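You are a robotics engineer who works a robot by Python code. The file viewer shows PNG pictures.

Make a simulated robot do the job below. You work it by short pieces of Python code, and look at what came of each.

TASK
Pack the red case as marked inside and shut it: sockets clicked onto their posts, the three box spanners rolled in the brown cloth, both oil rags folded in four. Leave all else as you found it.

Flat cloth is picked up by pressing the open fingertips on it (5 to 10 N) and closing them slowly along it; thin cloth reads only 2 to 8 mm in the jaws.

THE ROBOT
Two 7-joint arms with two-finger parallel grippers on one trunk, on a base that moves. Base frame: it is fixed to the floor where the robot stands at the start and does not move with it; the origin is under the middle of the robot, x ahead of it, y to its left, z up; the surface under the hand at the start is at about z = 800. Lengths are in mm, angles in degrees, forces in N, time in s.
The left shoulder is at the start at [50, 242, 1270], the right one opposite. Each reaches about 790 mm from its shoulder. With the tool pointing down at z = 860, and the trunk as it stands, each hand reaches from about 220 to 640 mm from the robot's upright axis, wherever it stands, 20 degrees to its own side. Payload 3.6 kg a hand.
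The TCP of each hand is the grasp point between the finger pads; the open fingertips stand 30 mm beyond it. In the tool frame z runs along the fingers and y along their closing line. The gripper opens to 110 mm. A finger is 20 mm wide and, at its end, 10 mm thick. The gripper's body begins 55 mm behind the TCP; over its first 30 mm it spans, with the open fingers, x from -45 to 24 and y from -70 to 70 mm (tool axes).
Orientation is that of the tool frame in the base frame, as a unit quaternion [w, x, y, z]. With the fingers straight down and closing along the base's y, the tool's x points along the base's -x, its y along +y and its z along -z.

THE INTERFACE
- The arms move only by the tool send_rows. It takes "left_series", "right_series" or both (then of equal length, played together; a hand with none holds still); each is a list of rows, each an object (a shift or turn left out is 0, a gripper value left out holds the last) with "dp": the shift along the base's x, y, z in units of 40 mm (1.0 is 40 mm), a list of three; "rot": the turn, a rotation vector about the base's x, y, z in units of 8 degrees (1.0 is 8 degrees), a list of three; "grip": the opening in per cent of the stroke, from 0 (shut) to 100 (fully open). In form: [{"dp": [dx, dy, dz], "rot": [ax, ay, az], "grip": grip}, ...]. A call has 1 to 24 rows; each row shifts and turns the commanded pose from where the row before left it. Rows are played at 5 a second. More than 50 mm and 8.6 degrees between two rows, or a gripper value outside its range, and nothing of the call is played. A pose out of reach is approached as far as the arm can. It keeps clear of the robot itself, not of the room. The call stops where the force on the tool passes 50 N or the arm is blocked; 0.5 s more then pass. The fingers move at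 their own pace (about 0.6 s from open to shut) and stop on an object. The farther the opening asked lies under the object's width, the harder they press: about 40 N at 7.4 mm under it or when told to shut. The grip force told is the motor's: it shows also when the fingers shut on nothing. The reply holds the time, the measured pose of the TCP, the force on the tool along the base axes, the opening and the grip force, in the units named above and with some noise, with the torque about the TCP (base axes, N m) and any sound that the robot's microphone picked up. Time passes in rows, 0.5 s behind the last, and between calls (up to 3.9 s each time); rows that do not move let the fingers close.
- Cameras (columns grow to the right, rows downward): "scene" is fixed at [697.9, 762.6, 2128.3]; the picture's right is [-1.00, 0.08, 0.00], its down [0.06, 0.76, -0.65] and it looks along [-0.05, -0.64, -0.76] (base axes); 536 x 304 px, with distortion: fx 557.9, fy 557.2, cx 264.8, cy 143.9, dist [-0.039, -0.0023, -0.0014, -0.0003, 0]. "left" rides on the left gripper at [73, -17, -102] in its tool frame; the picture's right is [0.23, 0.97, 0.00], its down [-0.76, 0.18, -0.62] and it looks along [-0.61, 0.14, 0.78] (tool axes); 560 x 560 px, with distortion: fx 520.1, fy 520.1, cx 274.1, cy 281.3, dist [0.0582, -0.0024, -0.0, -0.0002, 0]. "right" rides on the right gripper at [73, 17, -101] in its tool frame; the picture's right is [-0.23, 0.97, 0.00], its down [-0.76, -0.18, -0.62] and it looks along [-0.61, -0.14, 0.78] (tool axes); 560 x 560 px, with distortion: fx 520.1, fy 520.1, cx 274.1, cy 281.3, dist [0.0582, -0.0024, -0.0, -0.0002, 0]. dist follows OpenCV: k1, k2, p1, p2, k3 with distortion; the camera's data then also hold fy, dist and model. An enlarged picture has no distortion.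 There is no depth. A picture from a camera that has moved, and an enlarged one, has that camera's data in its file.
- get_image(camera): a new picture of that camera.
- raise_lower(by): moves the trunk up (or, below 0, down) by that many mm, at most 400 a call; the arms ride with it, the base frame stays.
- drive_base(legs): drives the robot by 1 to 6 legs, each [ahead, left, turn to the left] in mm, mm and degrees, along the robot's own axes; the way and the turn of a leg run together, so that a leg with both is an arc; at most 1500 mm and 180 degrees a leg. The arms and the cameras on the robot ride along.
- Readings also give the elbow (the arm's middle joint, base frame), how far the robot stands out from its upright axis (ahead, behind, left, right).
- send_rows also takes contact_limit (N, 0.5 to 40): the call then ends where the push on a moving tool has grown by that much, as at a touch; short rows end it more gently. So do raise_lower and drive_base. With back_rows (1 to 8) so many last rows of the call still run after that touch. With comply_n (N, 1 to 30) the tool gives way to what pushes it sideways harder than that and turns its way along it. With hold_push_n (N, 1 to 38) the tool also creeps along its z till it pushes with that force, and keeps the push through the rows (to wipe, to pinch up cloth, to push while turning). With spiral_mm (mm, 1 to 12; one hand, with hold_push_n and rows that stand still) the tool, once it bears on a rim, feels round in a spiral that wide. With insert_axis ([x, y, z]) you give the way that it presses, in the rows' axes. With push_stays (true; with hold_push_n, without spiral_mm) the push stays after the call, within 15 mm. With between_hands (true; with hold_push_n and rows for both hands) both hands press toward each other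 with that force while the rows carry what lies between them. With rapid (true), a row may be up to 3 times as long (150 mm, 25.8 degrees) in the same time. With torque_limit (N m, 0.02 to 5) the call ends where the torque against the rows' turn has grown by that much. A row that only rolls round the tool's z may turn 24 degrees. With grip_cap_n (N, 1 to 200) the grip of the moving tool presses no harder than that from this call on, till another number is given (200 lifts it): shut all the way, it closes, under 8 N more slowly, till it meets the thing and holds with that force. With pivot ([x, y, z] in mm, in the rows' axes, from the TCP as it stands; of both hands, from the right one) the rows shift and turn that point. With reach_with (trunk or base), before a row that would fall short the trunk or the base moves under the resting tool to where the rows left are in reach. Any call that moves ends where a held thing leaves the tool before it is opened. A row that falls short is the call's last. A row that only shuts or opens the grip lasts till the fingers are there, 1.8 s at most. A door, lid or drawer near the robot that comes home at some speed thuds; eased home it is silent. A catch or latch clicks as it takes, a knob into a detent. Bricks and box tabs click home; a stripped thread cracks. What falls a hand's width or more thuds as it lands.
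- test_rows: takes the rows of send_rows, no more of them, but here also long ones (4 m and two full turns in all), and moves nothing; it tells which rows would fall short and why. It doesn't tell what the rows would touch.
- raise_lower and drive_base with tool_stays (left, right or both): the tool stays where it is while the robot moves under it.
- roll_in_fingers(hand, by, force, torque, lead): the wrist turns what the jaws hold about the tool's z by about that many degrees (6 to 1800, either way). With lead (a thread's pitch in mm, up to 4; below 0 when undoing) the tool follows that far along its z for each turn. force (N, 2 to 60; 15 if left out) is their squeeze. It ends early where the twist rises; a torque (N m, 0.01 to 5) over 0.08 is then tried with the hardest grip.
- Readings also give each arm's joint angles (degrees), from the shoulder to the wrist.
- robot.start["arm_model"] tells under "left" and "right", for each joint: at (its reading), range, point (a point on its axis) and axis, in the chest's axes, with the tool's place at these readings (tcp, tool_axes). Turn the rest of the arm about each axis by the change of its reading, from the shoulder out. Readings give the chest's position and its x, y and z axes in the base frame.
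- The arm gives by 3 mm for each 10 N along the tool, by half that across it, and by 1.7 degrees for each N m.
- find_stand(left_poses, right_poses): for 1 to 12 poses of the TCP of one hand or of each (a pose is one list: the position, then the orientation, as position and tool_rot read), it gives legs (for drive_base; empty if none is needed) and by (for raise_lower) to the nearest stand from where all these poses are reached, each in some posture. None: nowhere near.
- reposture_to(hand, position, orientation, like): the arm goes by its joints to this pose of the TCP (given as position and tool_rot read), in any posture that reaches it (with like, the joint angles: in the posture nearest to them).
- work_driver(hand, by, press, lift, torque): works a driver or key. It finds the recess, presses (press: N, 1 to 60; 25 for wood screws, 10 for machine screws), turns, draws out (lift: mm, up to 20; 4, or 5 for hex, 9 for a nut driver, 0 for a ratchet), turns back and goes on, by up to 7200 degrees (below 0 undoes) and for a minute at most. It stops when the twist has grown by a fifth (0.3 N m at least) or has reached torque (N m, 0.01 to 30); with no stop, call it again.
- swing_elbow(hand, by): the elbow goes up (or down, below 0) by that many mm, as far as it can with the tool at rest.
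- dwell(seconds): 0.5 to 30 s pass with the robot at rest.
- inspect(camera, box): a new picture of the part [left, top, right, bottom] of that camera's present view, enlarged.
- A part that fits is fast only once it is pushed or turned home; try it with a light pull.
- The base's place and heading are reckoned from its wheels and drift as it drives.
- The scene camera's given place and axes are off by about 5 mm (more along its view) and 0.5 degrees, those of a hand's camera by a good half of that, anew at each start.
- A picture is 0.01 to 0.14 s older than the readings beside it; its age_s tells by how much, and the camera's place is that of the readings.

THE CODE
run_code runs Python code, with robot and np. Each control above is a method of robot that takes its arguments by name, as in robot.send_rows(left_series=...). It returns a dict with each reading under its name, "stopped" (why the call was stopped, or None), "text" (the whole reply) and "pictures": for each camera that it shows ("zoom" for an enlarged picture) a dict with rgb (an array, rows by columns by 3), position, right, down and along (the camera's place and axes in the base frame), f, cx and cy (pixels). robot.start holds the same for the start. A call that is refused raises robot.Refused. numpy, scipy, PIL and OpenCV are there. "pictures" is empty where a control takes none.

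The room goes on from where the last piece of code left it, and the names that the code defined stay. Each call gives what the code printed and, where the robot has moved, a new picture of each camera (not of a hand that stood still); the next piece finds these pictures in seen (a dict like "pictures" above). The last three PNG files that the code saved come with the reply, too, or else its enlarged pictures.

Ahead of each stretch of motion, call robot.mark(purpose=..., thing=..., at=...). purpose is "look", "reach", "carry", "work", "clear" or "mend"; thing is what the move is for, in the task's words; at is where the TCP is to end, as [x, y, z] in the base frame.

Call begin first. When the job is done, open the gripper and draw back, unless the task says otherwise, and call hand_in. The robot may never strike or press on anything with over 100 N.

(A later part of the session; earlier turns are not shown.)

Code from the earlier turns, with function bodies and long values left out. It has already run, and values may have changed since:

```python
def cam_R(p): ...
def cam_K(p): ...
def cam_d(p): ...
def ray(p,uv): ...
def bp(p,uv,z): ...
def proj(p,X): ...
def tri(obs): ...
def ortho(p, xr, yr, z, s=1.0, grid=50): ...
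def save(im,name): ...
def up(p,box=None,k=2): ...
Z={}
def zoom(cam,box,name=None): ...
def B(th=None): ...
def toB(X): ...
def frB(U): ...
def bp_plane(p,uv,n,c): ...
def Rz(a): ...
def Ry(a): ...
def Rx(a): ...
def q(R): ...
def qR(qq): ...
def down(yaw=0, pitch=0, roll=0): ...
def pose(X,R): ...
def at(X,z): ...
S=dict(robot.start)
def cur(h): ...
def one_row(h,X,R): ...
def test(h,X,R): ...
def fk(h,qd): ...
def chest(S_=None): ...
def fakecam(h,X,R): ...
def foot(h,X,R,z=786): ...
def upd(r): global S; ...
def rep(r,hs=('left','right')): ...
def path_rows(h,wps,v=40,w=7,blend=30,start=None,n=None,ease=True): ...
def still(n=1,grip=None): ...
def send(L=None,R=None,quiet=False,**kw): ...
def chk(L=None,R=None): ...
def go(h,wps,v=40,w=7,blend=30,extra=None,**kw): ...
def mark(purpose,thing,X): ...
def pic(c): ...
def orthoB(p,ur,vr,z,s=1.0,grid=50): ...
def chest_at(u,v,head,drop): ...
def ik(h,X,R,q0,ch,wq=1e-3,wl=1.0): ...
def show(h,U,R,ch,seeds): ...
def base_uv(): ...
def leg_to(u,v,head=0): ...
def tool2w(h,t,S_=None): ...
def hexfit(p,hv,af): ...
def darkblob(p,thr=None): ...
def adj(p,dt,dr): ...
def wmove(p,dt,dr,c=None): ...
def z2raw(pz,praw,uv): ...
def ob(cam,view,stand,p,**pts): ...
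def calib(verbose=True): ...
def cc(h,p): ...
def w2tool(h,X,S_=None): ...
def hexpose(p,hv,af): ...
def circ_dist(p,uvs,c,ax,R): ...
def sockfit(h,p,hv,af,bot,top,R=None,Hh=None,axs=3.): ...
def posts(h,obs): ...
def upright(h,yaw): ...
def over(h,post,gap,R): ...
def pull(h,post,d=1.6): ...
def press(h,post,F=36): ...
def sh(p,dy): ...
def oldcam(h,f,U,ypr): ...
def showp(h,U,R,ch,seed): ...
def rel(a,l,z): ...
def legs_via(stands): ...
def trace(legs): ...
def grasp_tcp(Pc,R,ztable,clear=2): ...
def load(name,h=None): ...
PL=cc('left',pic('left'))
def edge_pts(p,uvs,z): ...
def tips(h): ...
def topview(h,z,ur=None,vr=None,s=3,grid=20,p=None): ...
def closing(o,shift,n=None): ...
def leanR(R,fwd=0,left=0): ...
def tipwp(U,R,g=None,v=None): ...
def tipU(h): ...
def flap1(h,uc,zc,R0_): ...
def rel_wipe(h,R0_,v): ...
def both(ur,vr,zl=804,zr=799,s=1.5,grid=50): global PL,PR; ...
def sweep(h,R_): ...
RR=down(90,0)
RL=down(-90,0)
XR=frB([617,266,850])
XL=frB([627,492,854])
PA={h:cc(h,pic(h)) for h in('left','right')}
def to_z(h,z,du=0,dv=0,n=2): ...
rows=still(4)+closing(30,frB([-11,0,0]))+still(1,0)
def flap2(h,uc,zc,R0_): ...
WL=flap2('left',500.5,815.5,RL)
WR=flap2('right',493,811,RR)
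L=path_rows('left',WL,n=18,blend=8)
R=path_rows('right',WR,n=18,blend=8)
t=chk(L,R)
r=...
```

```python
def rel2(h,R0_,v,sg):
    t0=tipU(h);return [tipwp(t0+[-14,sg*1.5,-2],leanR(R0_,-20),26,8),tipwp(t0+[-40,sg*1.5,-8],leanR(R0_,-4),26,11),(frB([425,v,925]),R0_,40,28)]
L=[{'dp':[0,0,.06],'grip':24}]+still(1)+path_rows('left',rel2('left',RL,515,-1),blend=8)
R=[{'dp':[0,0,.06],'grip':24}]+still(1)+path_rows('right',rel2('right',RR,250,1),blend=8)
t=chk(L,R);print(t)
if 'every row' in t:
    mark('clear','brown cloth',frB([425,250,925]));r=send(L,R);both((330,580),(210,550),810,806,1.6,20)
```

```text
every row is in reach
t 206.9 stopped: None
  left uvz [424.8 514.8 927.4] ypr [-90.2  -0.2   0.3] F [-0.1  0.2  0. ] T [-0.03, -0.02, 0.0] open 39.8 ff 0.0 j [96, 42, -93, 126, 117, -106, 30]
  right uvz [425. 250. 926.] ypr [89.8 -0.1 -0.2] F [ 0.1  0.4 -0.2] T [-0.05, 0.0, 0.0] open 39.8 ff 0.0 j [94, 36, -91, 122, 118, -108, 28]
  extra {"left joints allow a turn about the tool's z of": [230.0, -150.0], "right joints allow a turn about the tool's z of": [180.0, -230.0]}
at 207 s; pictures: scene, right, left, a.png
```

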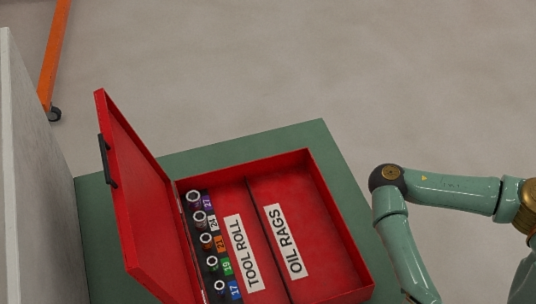

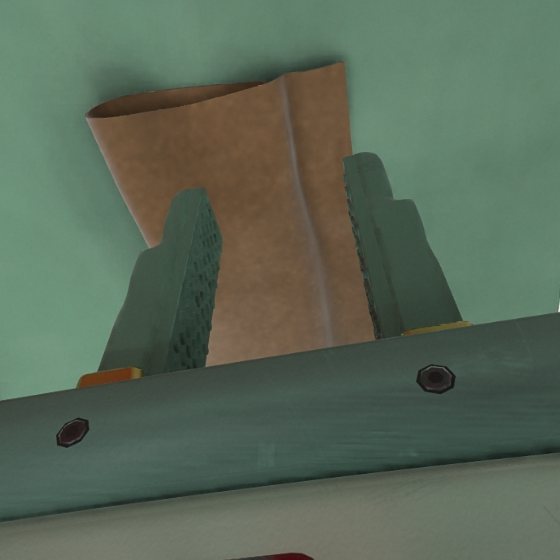

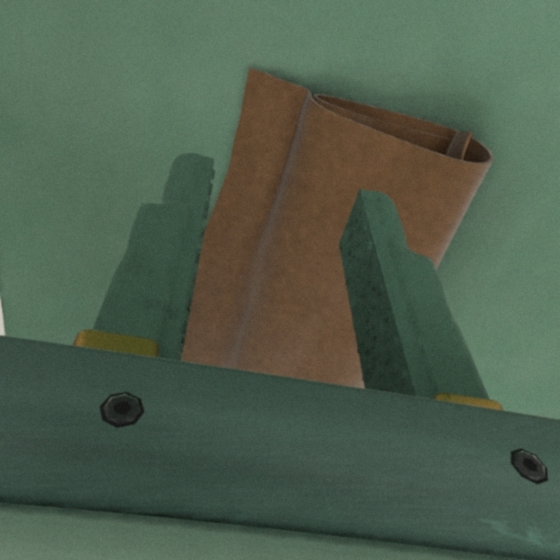

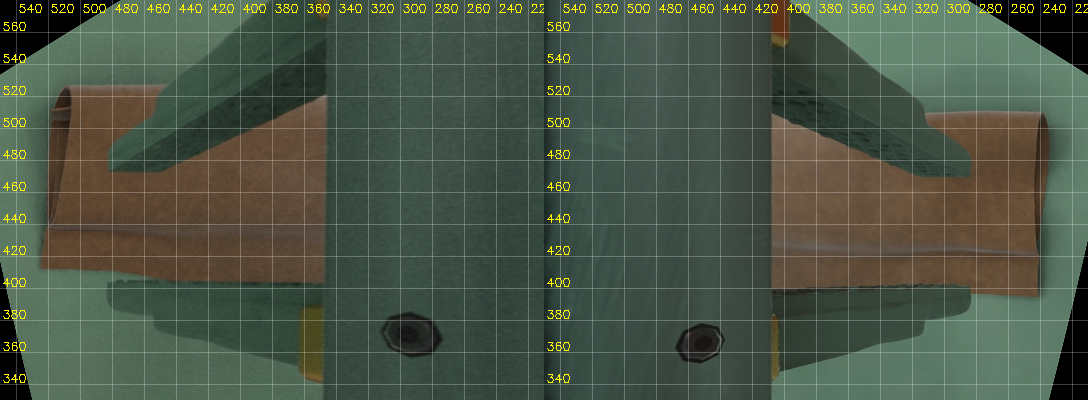

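```python
XR=frB([465,379,831]);XL=frB([465,640,960])
R=path_rows('right',[(XR+frB([-5,-20,62]),RR,108),(XR+[0,0,30],RR,108),(XR,RR,108,16)],v=30);L=path_rows('left',[(XL,down(-90,15),60)],v=36)
t=chk(L,R);print(t)
if 'every row' in t:
    mark('reach','tool roll',XR);r=send(L,R)
    save(topview('right',808,s=3),'a.png')
```

```text
every row is in reach
t 209.2 stopped: None
  left uvz [465.1 640.3 959.4] ypr [-89.9  14.8  -0.2] F [-0.3  0.2  0.1] T [-0.01, -0.04, 0.03] open 59.7 ff 0.0 j [90, 70, -80, 120, 126, -97, -9]
  right uvz [465.6 379.1 830.9] ypr [89.8 -0.3  0. ] F [0.8 0.7 0.2] T [-0.13, 0.08, 0.0] open 107.6 ff 0.0 j [83, 10, -94, 93, 104, -102, 24]
  extra {"left joints allow a turn about the tool's z of": [170.0, -190.0], "right joints allow a turn about the tool's z of": [150.0, -200.0]}
at 209 s; pictures: scene, right, left, a.png
```

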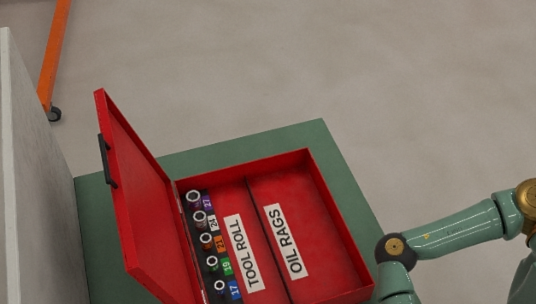

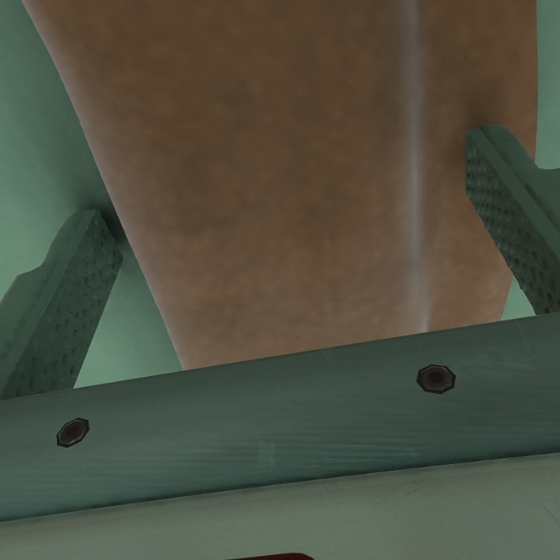

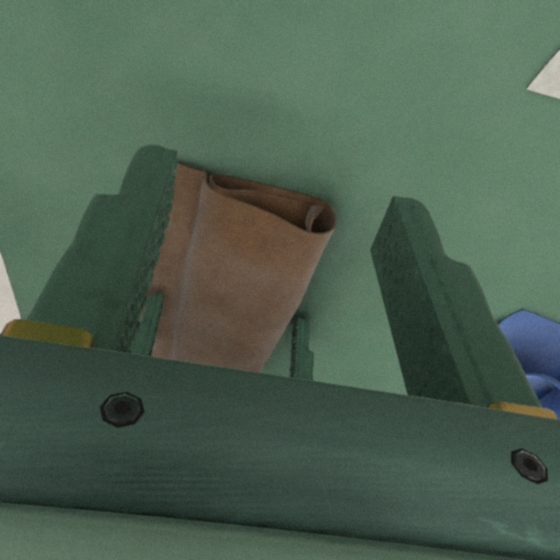

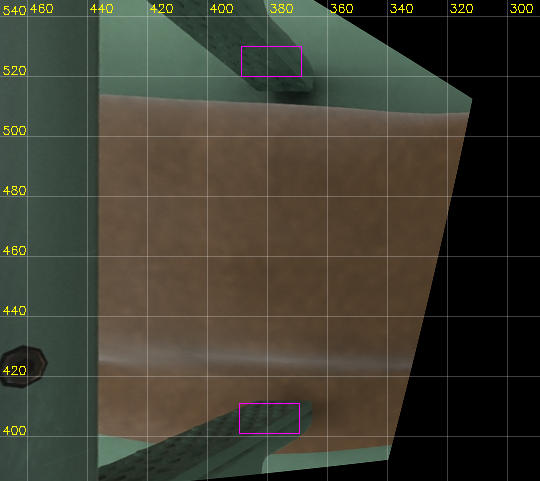

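```python
mark('reach','tool roll',XR)
r=send(R=[{'dp':[float(a) for a in frB([2,0,-.5])/40],'grip':80}]+still(1,0),grip_cap_n=16)
Z['a']=zoom('left',[150,140,370,360])
```

```text
t 211.8 stopped: None
  right uvz [467.3 379.4 831.3] ypr [89.8 -0.3  0.5] F [-0.3  0.2  2.3] T [-0.05, 0.11, 0.0] open 65.5 ff 14.9 j [83, 10, -94, 92, 105, -102, 23]
  extra {"right joints allow a turn about the tool's z of": [180.0, -200.0]}
at 212 s; pictures: scene, right, 332_zoom.png
```

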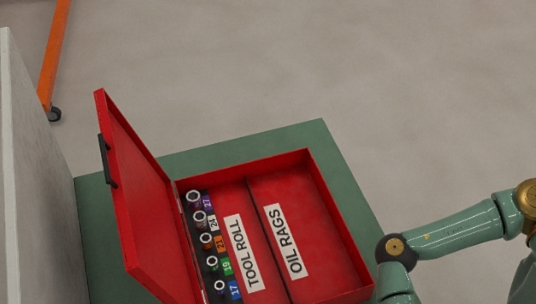

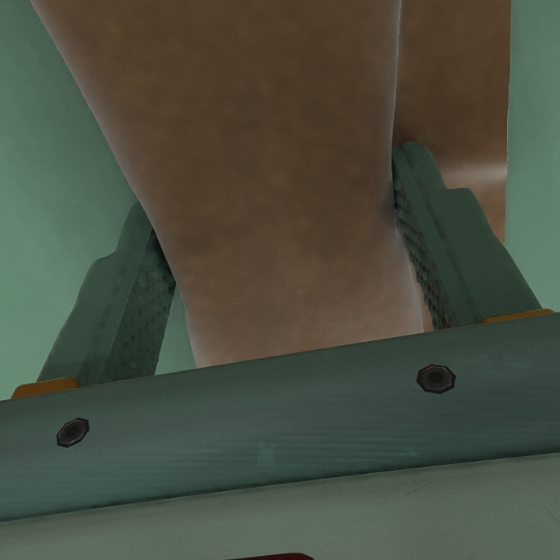

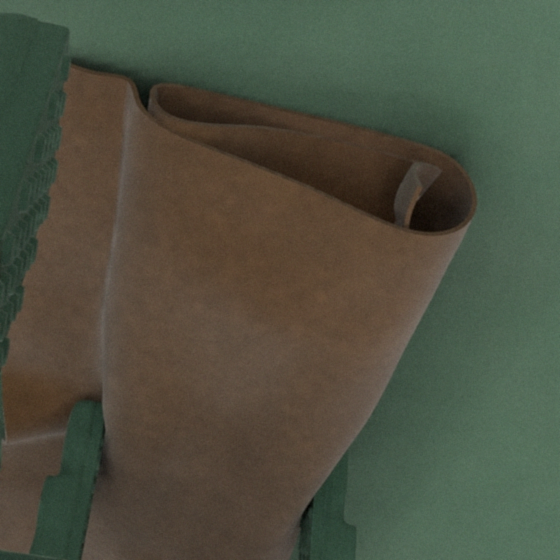

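```python
p0=toB(S['right_position']);XR=frB([520,330,960])
mark('carry','tool roll',XR)
r=send(R=path_rows('right',[(frB(p0+[0,0,45]),RR,None,14)])+still(2),grip_cap_n=16)
```

```text
t 213.3 stopped: stopped in row 6 (right hand): the held thing left the tool; the commanded pose is now the measured one
  right uvz [467.  379.1 875.4] ypr [90.2 -0.1 -0.2] F [-0.1  0.2 -0.5] T [-0.03, -0.01, 0.0] open 42.5 ff 0.0 j [89, 11, -92, 96, 111, -105, 26]
  extra {"right joints allow a turn about the tool's z of": [190.0, -210.0], 'stopped in row 6 (right hand)': 'the held thing left the tool; the commanded pose is now the measured one'}
at 213 s; pictures: scene, right
```

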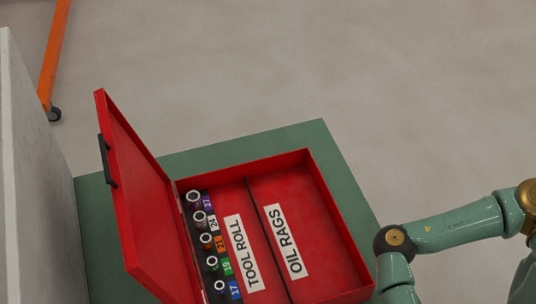

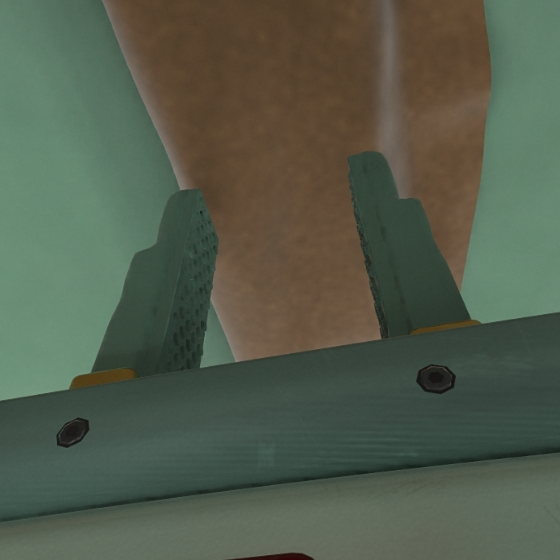

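```python
print(r['text'][-250:],r.get('heard'))
both((360,580),(220,560),810,806,1.6,20);Z['a']=zoom('left',[150,140,370,360])
save(np.hstack([PL['rgb'],Z['a']['rgb']]),'b.png')
```

```text
0.0, 590.0, 320.0]
chest position: [1.5, 392.6, 1155.8]
chest axes: [[0.966, 0.1885, -0.177], [-0.1915, 0.9815, -0.0001], [0.1737, 0.034, 0.9842]]
stopped in row 6 (right hand): the held thing left the tool; the commanded pose is now the measured one None
at 215 s; pictures: a.png, b.png
```

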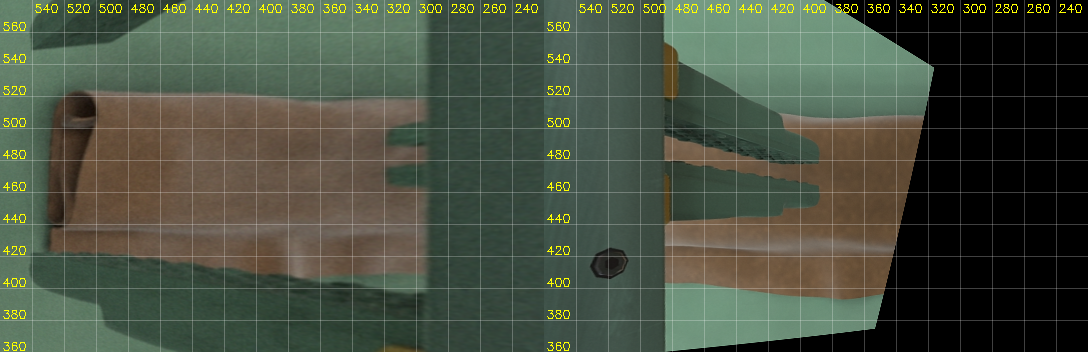

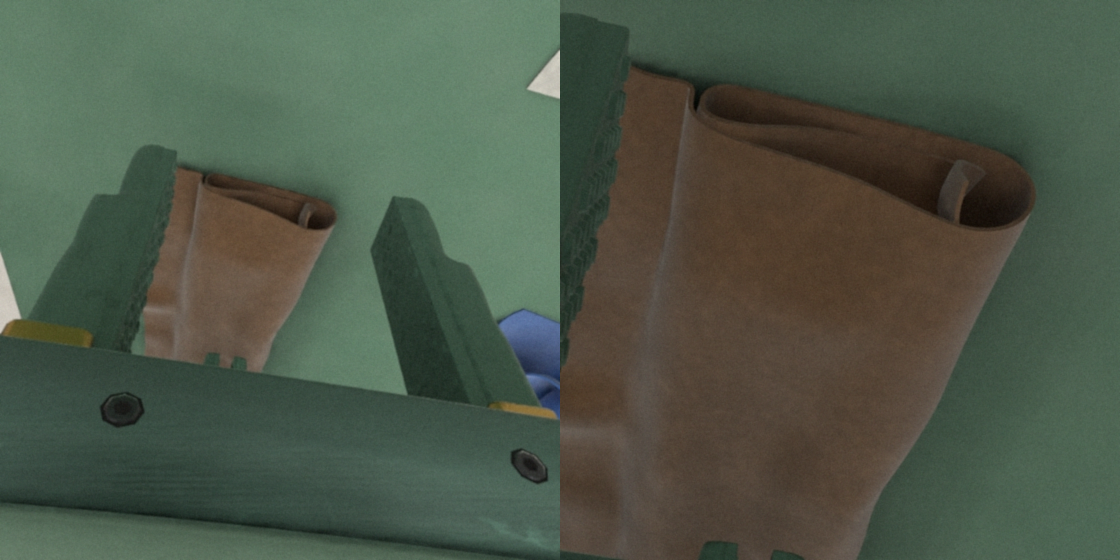

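```python
RR=down(90,0);RL=down(-90,0)
XR=frB([466,256,858]);XL=frB([477,507,862])
R=path_rows('right',[(frB([466,320,885]),RR,108),(XR,RR,108)],v=30);L=path_rows('left',[(XL+frB([0,25,30]),RL,108),(XL,RL,108)],v=32)
t=chk(L,R);print(t)
if 'every row' in t:
    mark('mend','tool roll',XR-[0,0,30]);r=send(L,R,grip_cap_n=200)
    save(np.hstack([topview('left',806),topview('right',802)]),'a.png')
```

```text
every row is in reach
t 216.8 stopped: None
  left uvz [477.1 506.6 862. ] ypr [-89.7  -0.3  -0.1] F [-0.2  0.3  0.1] T [-0.03, -0.04, 0.0] open 108.4 ff 0.0 j [87, 37, -92, 111, 108, -102, 19]
  right uvz [466.1 255.9 857.4] ypr [90.2 -0.1  0.1] F [ 0.4  0.4 -0.1] T [-0.07, 0.03, 0.0] open 108.0 ff 0.1 j [86, 32, -92, 109, 107, -102, 17]
  extra {"left joints allow a turn about the tool's z of": [200.0, -160.0], "right joints allow a turn about the tool's z of": [160.0, -200.0]}
at 217 s; pictures: scene, right, left, a.png
```

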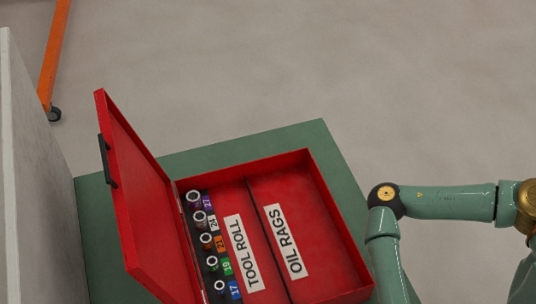

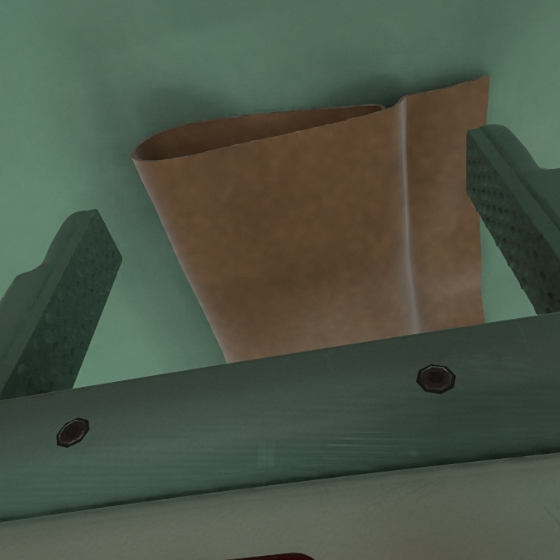

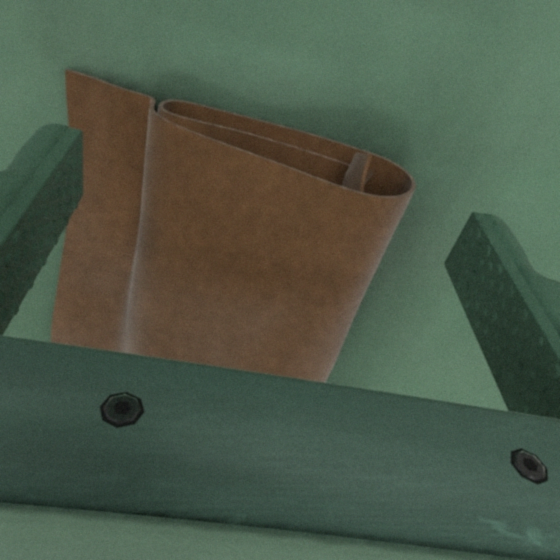

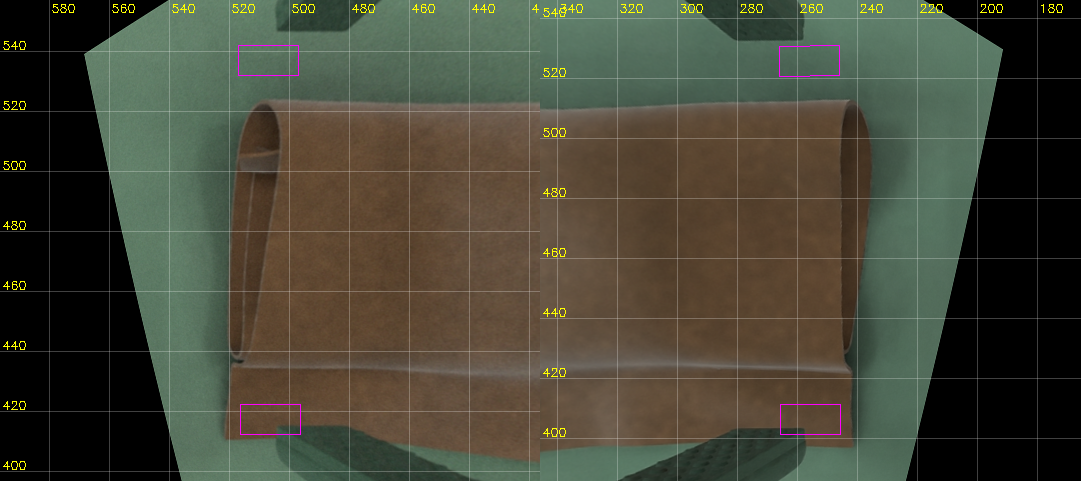

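```python
mark('mend','tool roll',XR-[0,0,30])
r=send(to_z('left',834,0,0,3),to_z('right',830,0,1,3),quiet=True)
L=still(3)+closing(108,frB([0,-3,0]),12)+still(1,0);R=still(3)+closing(108,frB([0,3,0]),12)+still(1,0)
r=send(L,R,hold_push_n=4)
```

```text
t 233.0 stopped: None
  left uvz [477.3 504.  832.2] ypr [-89.7   0.1  -0.1] F [-0.8  0.1  3.8] T [-0.05, 0.04, -0.01] open 3.5 ff 35.7 j [83, 36, -93, 109, 103, -99, 17]
  right uvz [464.9 259.6 828.2] ypr [90.2  0.4  0.2] F [0.  1.7 3.5] T [-0.06, 0.06, 0.0] open 8.2 ff 5.7 j [82, 31, -92, 106, 102, -100, 15]
  extra {"left joints allow a turn about the tool's z of": [190.0, -160.0], "right joints allow a turn about the tool's z of": [160.0, -190.0]}
at 233 s; pictures: scene, right, left
```

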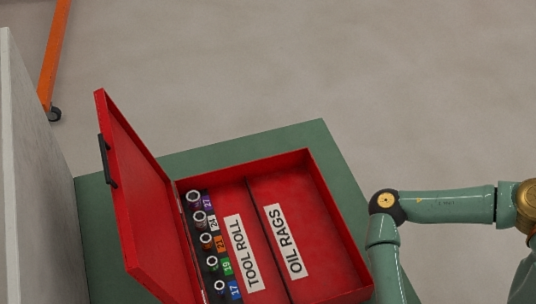

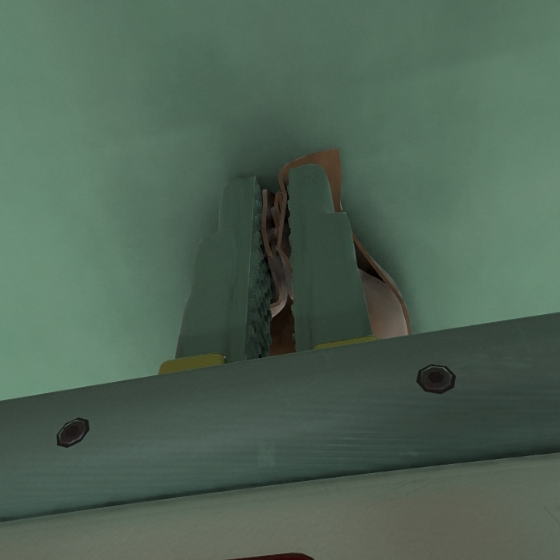

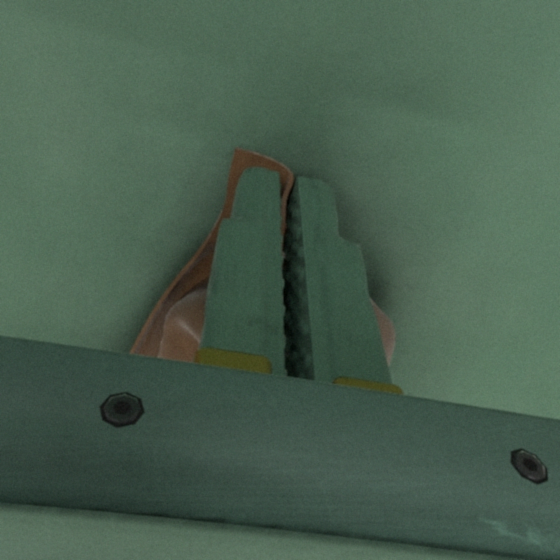

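```python
print(r['text'][:200])
r=send(still(2,0),still(2,0),grip_cap_n=200)
Z['a']=zoom('right',[190,130,430,370]);Z['b']=zoom('left',[150,130,390,370])
```

```text
time: 233.0
left_position: [348.5, 600.3, 832.2]
left_tool_rot: [0.0, 0.618, 0.786, -0.001]
left_force: [-0.8, -0.1, 3.8]
left_wrist_torque: [-0.05, 0.04, -0.01]
left_opening: 3.5
left_finger_force: 3
t 233.5 stopped: None
  left uvz [477.3 504.  832.2] ypr [-89.8   0.1  -0.1] F [-0.8  0.2  4. ] T [-0.06, 0.04, -0.01] open 3.5 ff 35.5 j [83, 36, -93, 109, 103, -99, 17]
  right uvz [464.9 259.6 828.2] ypr [90.2  0.4  0.2] F [0.1 1.9 3.4] T [-0.06, 0.07, 0.0] open 8.2 ff 5.2 j [82, 31, -92, 106, 102, -100, 15]
  extra {'left_mean force': [-0.8, -0.04, 3.97], 'right_mean force': [-0.22, 1.78, 3.55], "left joints allow a turn about the tool's z of": [190.0, -160.0], "right joints allow a turn about the tool's z of": [160.0, -190.0]}
at 234 s; pictures: scene, 348_zoom.png, 349_zoom.png
```

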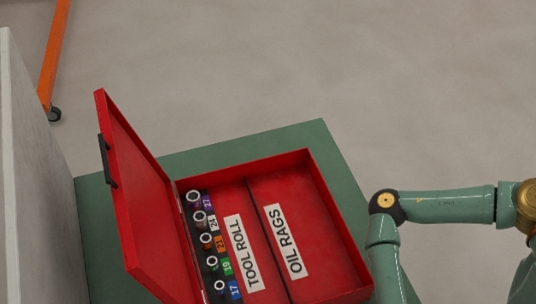

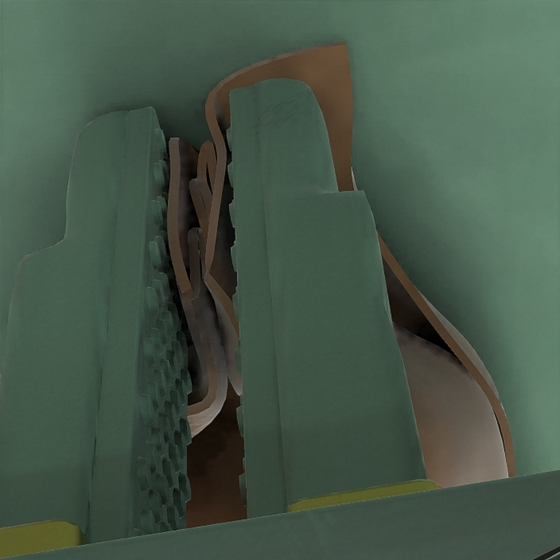

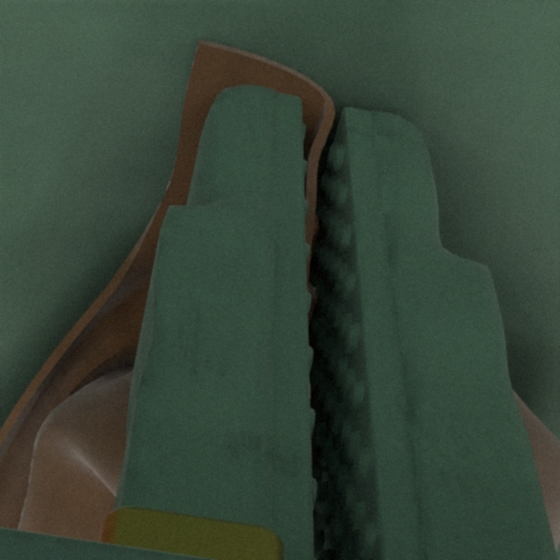

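```python
r=send(R=still(1,13)+still(1,0)+still(2))
```

```text
t 244.1 stopped: None
  right uvz [464.9 259.8 828.1] ypr [90.3  0.3  0.1] F [0.1 2.  5.6] T [-0.06, 0.17, -0.01] open 7.0 ff 18.5 j [82, 31, -92, 106, 102, -100, 15]
  extra {'left_mean force': [-0.64, -0.03, 3.87], 'right_mean force': [0.1, 1.91, 5.59], "right joints allow a turn about the tool's z of": [160.0, -190.0]}
at 244 s; pictures: scene
```

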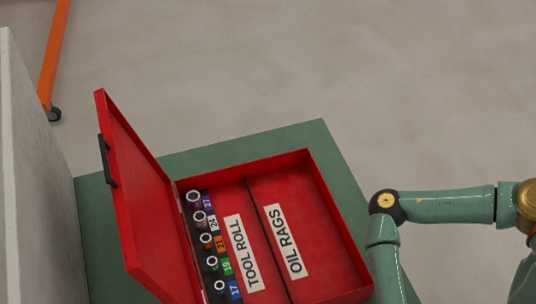

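```python
mark('carry','tool roll',frB([465,262,880]))
L=path_rows('left',[(cur('left')[0]+frB([0,-2,48]),RL)],n=7)+still(2);R=path_rows('right',[(cur('right')[0]+frB([0,2,48]),RR)],n=7)+still(2)
r=send(L,R)
```

```text
t 246.1 stopped: None
  left uvz [478.2 503.  878.1] ypr [-90.2   0.1  -0.1] F [ 0.1 -0.3 -2.2] T [-0.03, 0.02, 0.01] open 3.5 ff 35.5 j [89, 37, -92, 112, 110, -103, 19]
  right uvz [465.3 261.  874.1] ypr [89.7  0.1  0.1] F [ 0.8  0.8 -2.3] T [-0.06, 0.12, 0.0] open 6.6 ff 18.5 j [88, 32, -92, 110, 110, -103, 19]
  extra {'left_mean force': [0.13, -0.38, -2.0], 'right_mean force': [0.32, 1.2, -2.37], "left joints allow a turn about the tool's z of": [200.0, -160.0], "right joints allow a turn about the tool's z of": [160.0, -200.0]}
at 246 s; pictures: scene, right, left
```

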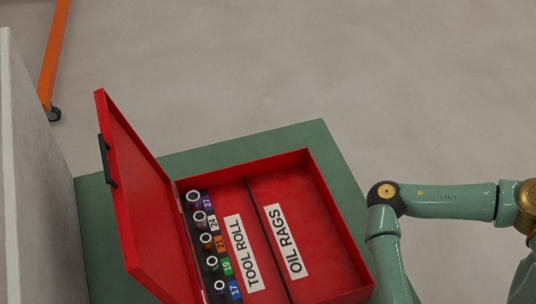

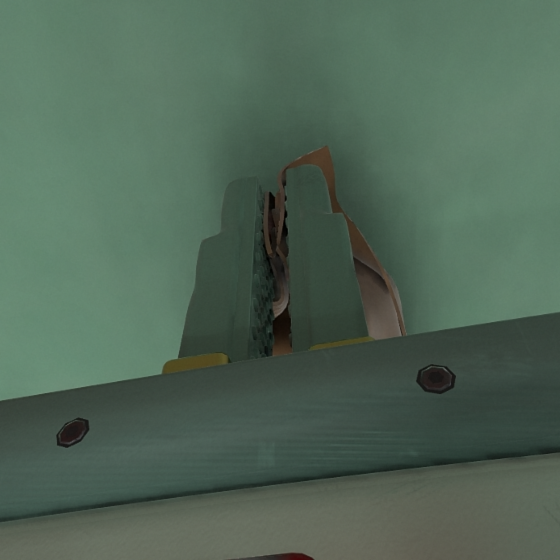

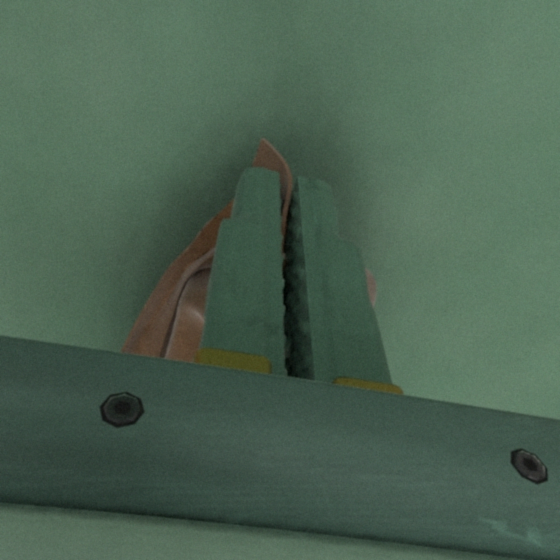

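```python
d=frB([70,0,105])
L=path_rows('left',[(cur('left')[0]+d,RL)],n=7);R=path_rows('right',[(cur('right')[0]+d,RR)],n=7)
r=send(L,R+[])
if not r['stopped'] and r['left_force'][2]+r['right_force'][2]<-3.5:
    mark('carry','tool roll',frB([590,-265,980]))
    r=upd(robot.drive_base(legs=[leg_to(70,-160)]));rep(r);print(base_uv())
    both((380,850),(-420,130),803,799,1.1,50)
```

```text
t 248.0 stopped: None
  left uvz [548.  502.5 983.4] ypr [-90.2  -0.1   0.2] F [-0.3 -0.3 -2. ] T [0.02, -0.02, 0.01] open 3.5 ff 35.6 j [102, 32, -89, 97, 128, -112, 13]
  right uvz [535.5 261.6 979.1] ypr [89.8 -0.2 -0.1] F [ 0.3  1.1 -2.3] T [-0.1, 0.04, 0.0] open 6.6 ff 18.3 j [101, 27, -89, 95, 128, -112, 12]
  extra {"left joints allow a turn about the tool's z of": [210.0, -190.0], "right joints allow a turn about the tool's z of": [200.0, -210.0]}
t 284.1 stopped: None
  left uvz [582.6 -19.4 982.9] ypr [-88.8  -0.3   0.2] F [-0.1 -0.3 -1.8] T [-0.02, 0.0, 0.0] open 3.5 ff 35.1 j [102, 32, -89, 97, 128, -112, 13]
  right uvz [ 576.8 -260.6  978.4] ypr [91.8 -0.2 -0.1] F [ 0.1  0.8 -2.5] T [-0.06, 0.02, -0.01] open 6.6 ff 17.8 j [101, 27, -88, 94, 128, -112, 12]
[  66.2 -151.3   -0.5]
at 284 s; pictures: scene, right, left, a.png
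```

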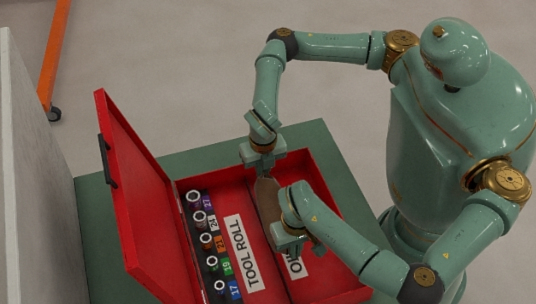

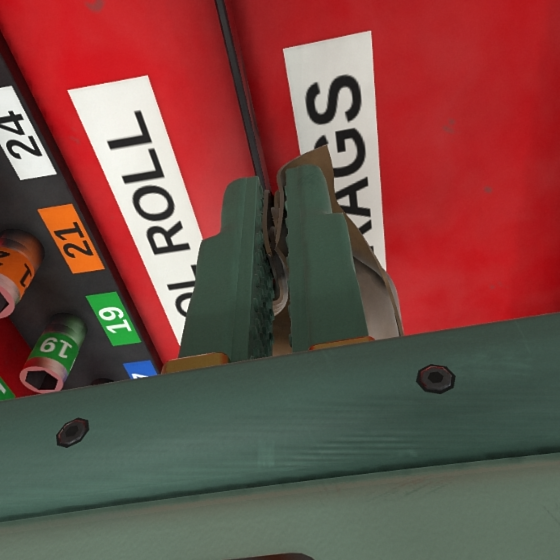

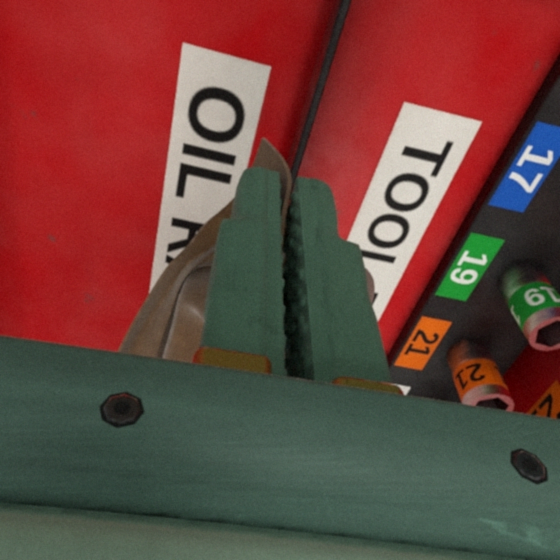

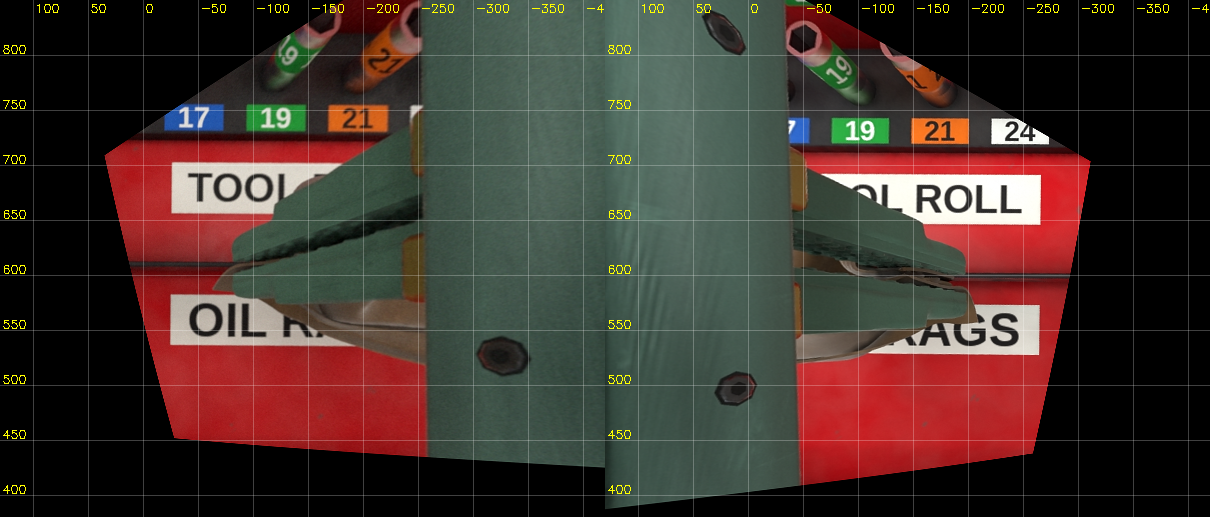

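```python
Z['a']=zoom('scene',[220,150,340,280])
XR=frB([657,-263.5,868]);XL=frB([666,-22.5,872])
R=path_rows('right',[(XR+frB([-6,0,55]),RR),(XR,RR,None,20)],n=9);L=path_rows('left',[(XL+frB([-6,0,55]),RL),(XL,RL,None,20)],n=9)
t=chk(L,R);print(t)
if 'every row' in t:
    mark('carry','tool roll',XR-[0,0,34]);r=send(L,R)
    Z['b']=zoom('scene',[180,150,310,304])
```

```text
every row is in reach
t 287.2 stopped: None
  left uvz [665.8 -21.7 872.2] ypr [-89.8   0.2  -0.1] F [ 0.1 -0.1 -2. ] T [-0.03, 0.0, 0.0] open 3.5 ff 35.7 j [88, 21, -85, 67, 112, -103, -11]
  right uvz [ 656.7 -263.8  868.8] ypr [90.   0.2 -0. ] F [ 0.6  1.1 -2.2] T [-0.13, 0.07, 0.0] open 6.6 ff 18.1 j [88, 17, -86, 66, 111, -103, -9]
  extra {"left joints allow a turn about the tool's z of": [160.0, -210.0], "right joints allow a turn about the tool's z of": [200.0, -170.0]}
at 287 s; pictures: scene, right, left, 360_zoom.png, 363_zoom.png
```

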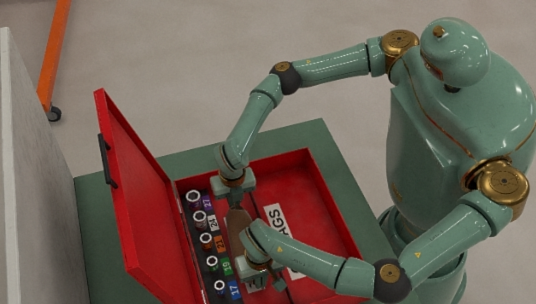

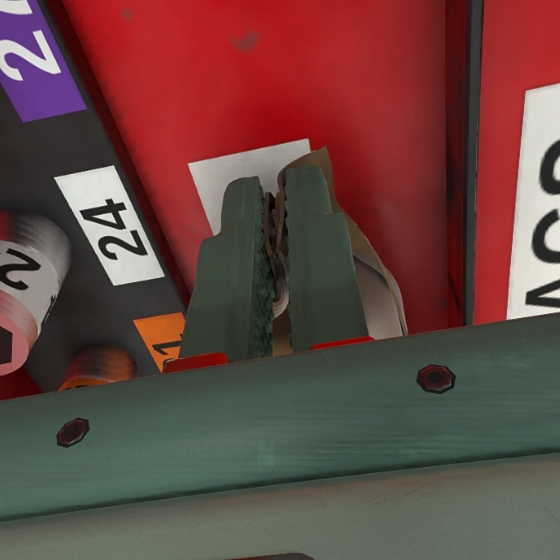

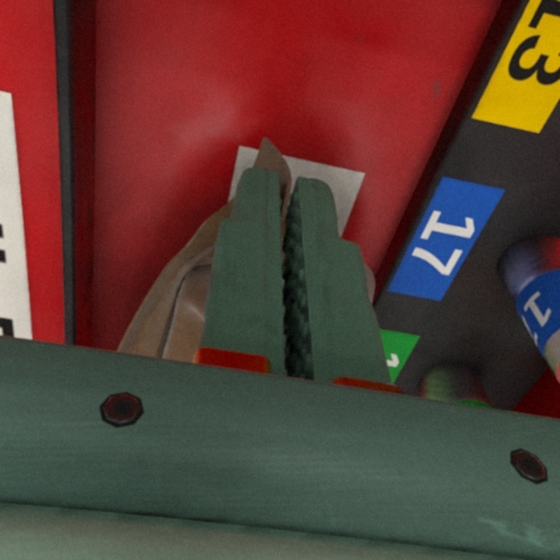

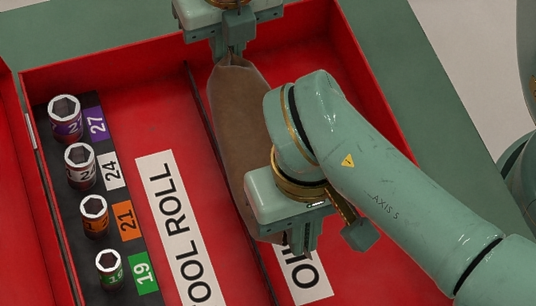

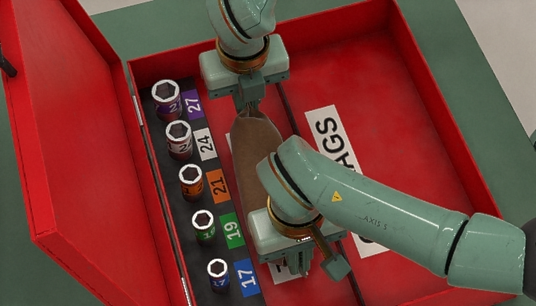

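```python
R=path_rows('right',[(frB([660,-265,834]),RR)],n=6);L=path_rows('left',[(frB([669,-21,838]),RL)],n=6)
r=send(L+still(1),R+still(1))
```

```text
t 288.9 stopped: None
  left uvz [668.3 -21.5 838.3] ypr [-89.9  -0.1   0.3] F [-0.4  0.3  0.7] T [-0.09, 0.01, 0.0] open 3.5 ff 35.8 j [84, 19, -85, 63, 107, -99, -14]
  right uvz [ 659.  -264.8  835. ] ypr [90.   0.2 -0. ] F [-0.   0.8  0.1] T [-0.09, 0.06, 0.0] open 6.6 ff 17.8 j [84, 16, -86, 62, 107, -100, -13]
  extra {"left joints allow a turn about the tool's z of": [160.0, -190.0], "right joints allow a turn about the tool's z of": [190.0, -160.0]}
at 289 s; pictures: scene, right, left
```

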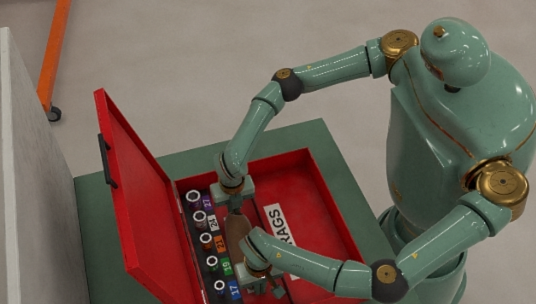

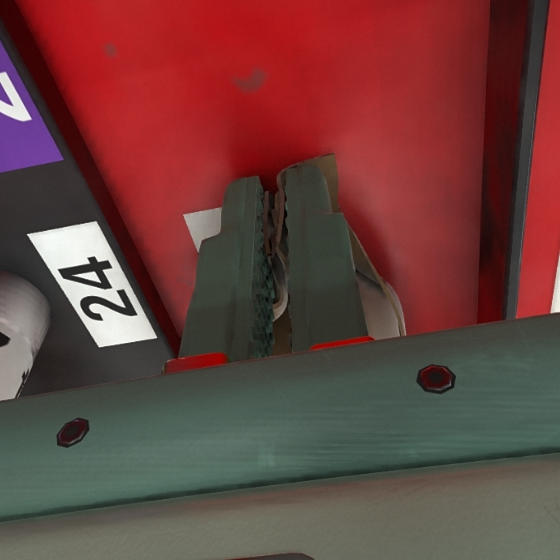

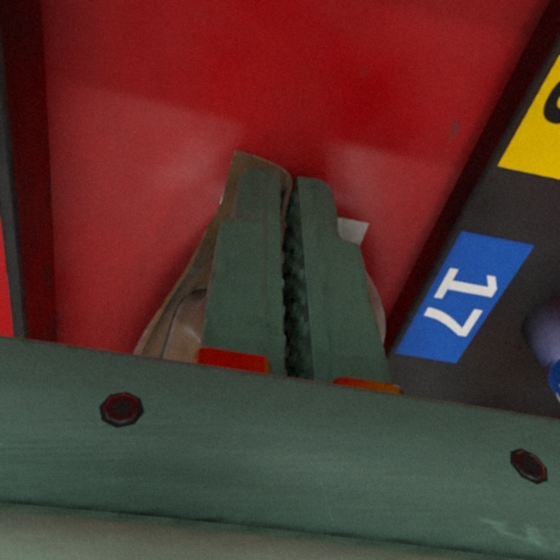

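```python
mark('clear','tool roll',frB([600,-310,1020]))
op=[{'dp':[0,0,.02],'grip':g} for g in(20,38,56)]
L=op+path_rows('left',[(cur('left')[0]+frB([0,12,50]),RL,62,22),(frB([610,15,1020]),RL,62)],v=34)
R=op+path_rows('right',[(cur('right')[0]+frB([0,-12,50]),RR,62,22),(frB([605,-305,1020]),RR,62)],v=34)
r=send(L,R);both((560,820),(-340,60),815,811,1.5,50);Z['a']=zoom('scene',[180,170,310,304])
```

```text
t 292.2 stopped: None
  left uvz [ 609.8   15.  1022.1] ypr [-90.  -0.   0.] F [0.  0.1 0.1] T [-0.02, 0.0, 0.0] open 61.6 ff 0.0 j [105, 34, -86, 90, 134, -119, 7]
  right uvz [ 605.8 -305.4 1021.9] ypr [89.9 -0.3  0.2] F [ 0.6  0.9 -0.4] T [-0.14, 0.04, 0.01] open 61.6 ff 0.1 j [105, 30, -86, 88, 135, -119, 8]
  extra {"left joints allow a turn about the tool's z of": [210.0, -200.0], "right joints allow a turn about the tool's z of": [200.0, -210.0]}
at 292 s; pictures: scene, right, left, a.png
```

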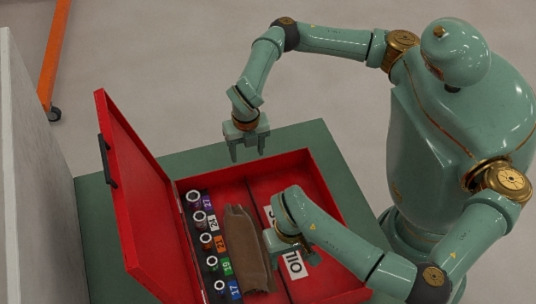

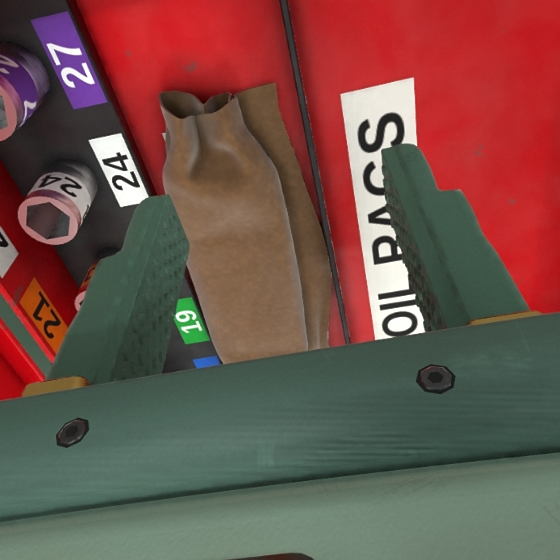

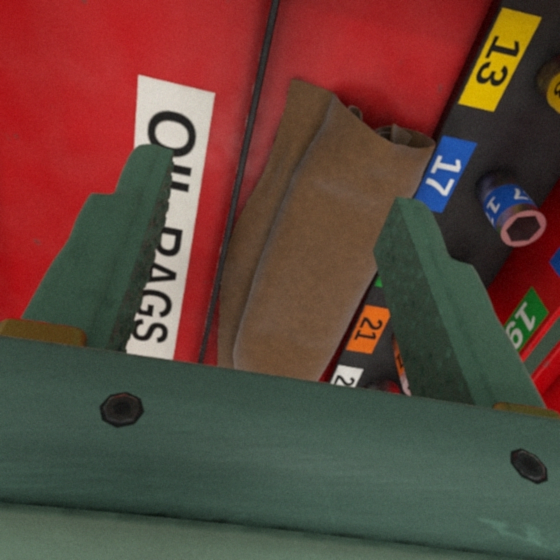

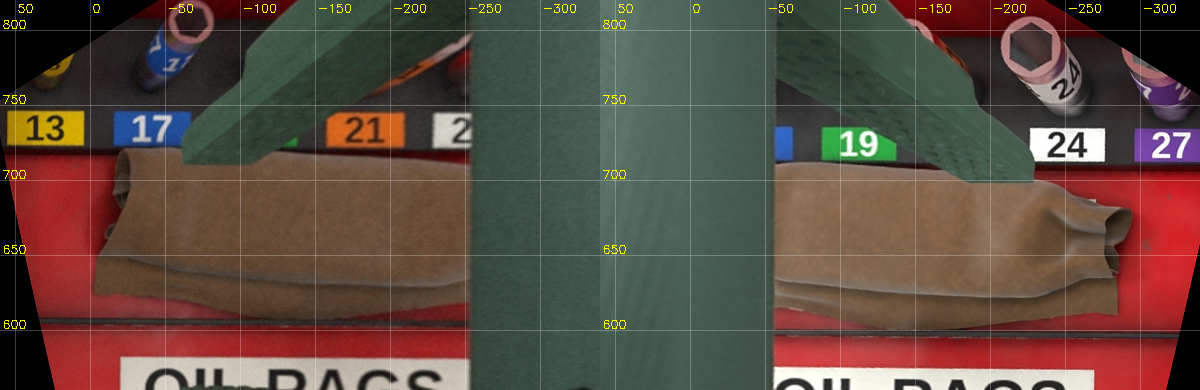

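```python
mark('reach','white oil rag',frB([612,615,1020]))
r=upd(robot.drive_base(legs=[leg_to(70,765)]));rep(r);print(base_uv())
both((380,950),(540,1000),803,799,1.1,50)
```

```text
t 297.5 stopped: None
  left uvz [ 597.7  936.1 1022.2] ypr [-89.   -0.2   0. ] F [ 0.3  0.2 -0.2] T [-0.05, 0.01, 0.01] open 61.6 ff 0.0 j [105, 34, -86, 89, 134, -119, 7]
  right uvz [ 598.2  615.8 1021.6] ypr [90.8 -0.3  0.4] F [ 0.6  0.4 -0.2] T [-0.08, 0.06, 0.0] open 61.6 ff 0.1 j [105, 30, -86, 88, 135, -119, 8]
[ 56.  762.2   0.2]
at 298 s; pictures: scene, right, left, a.png
```

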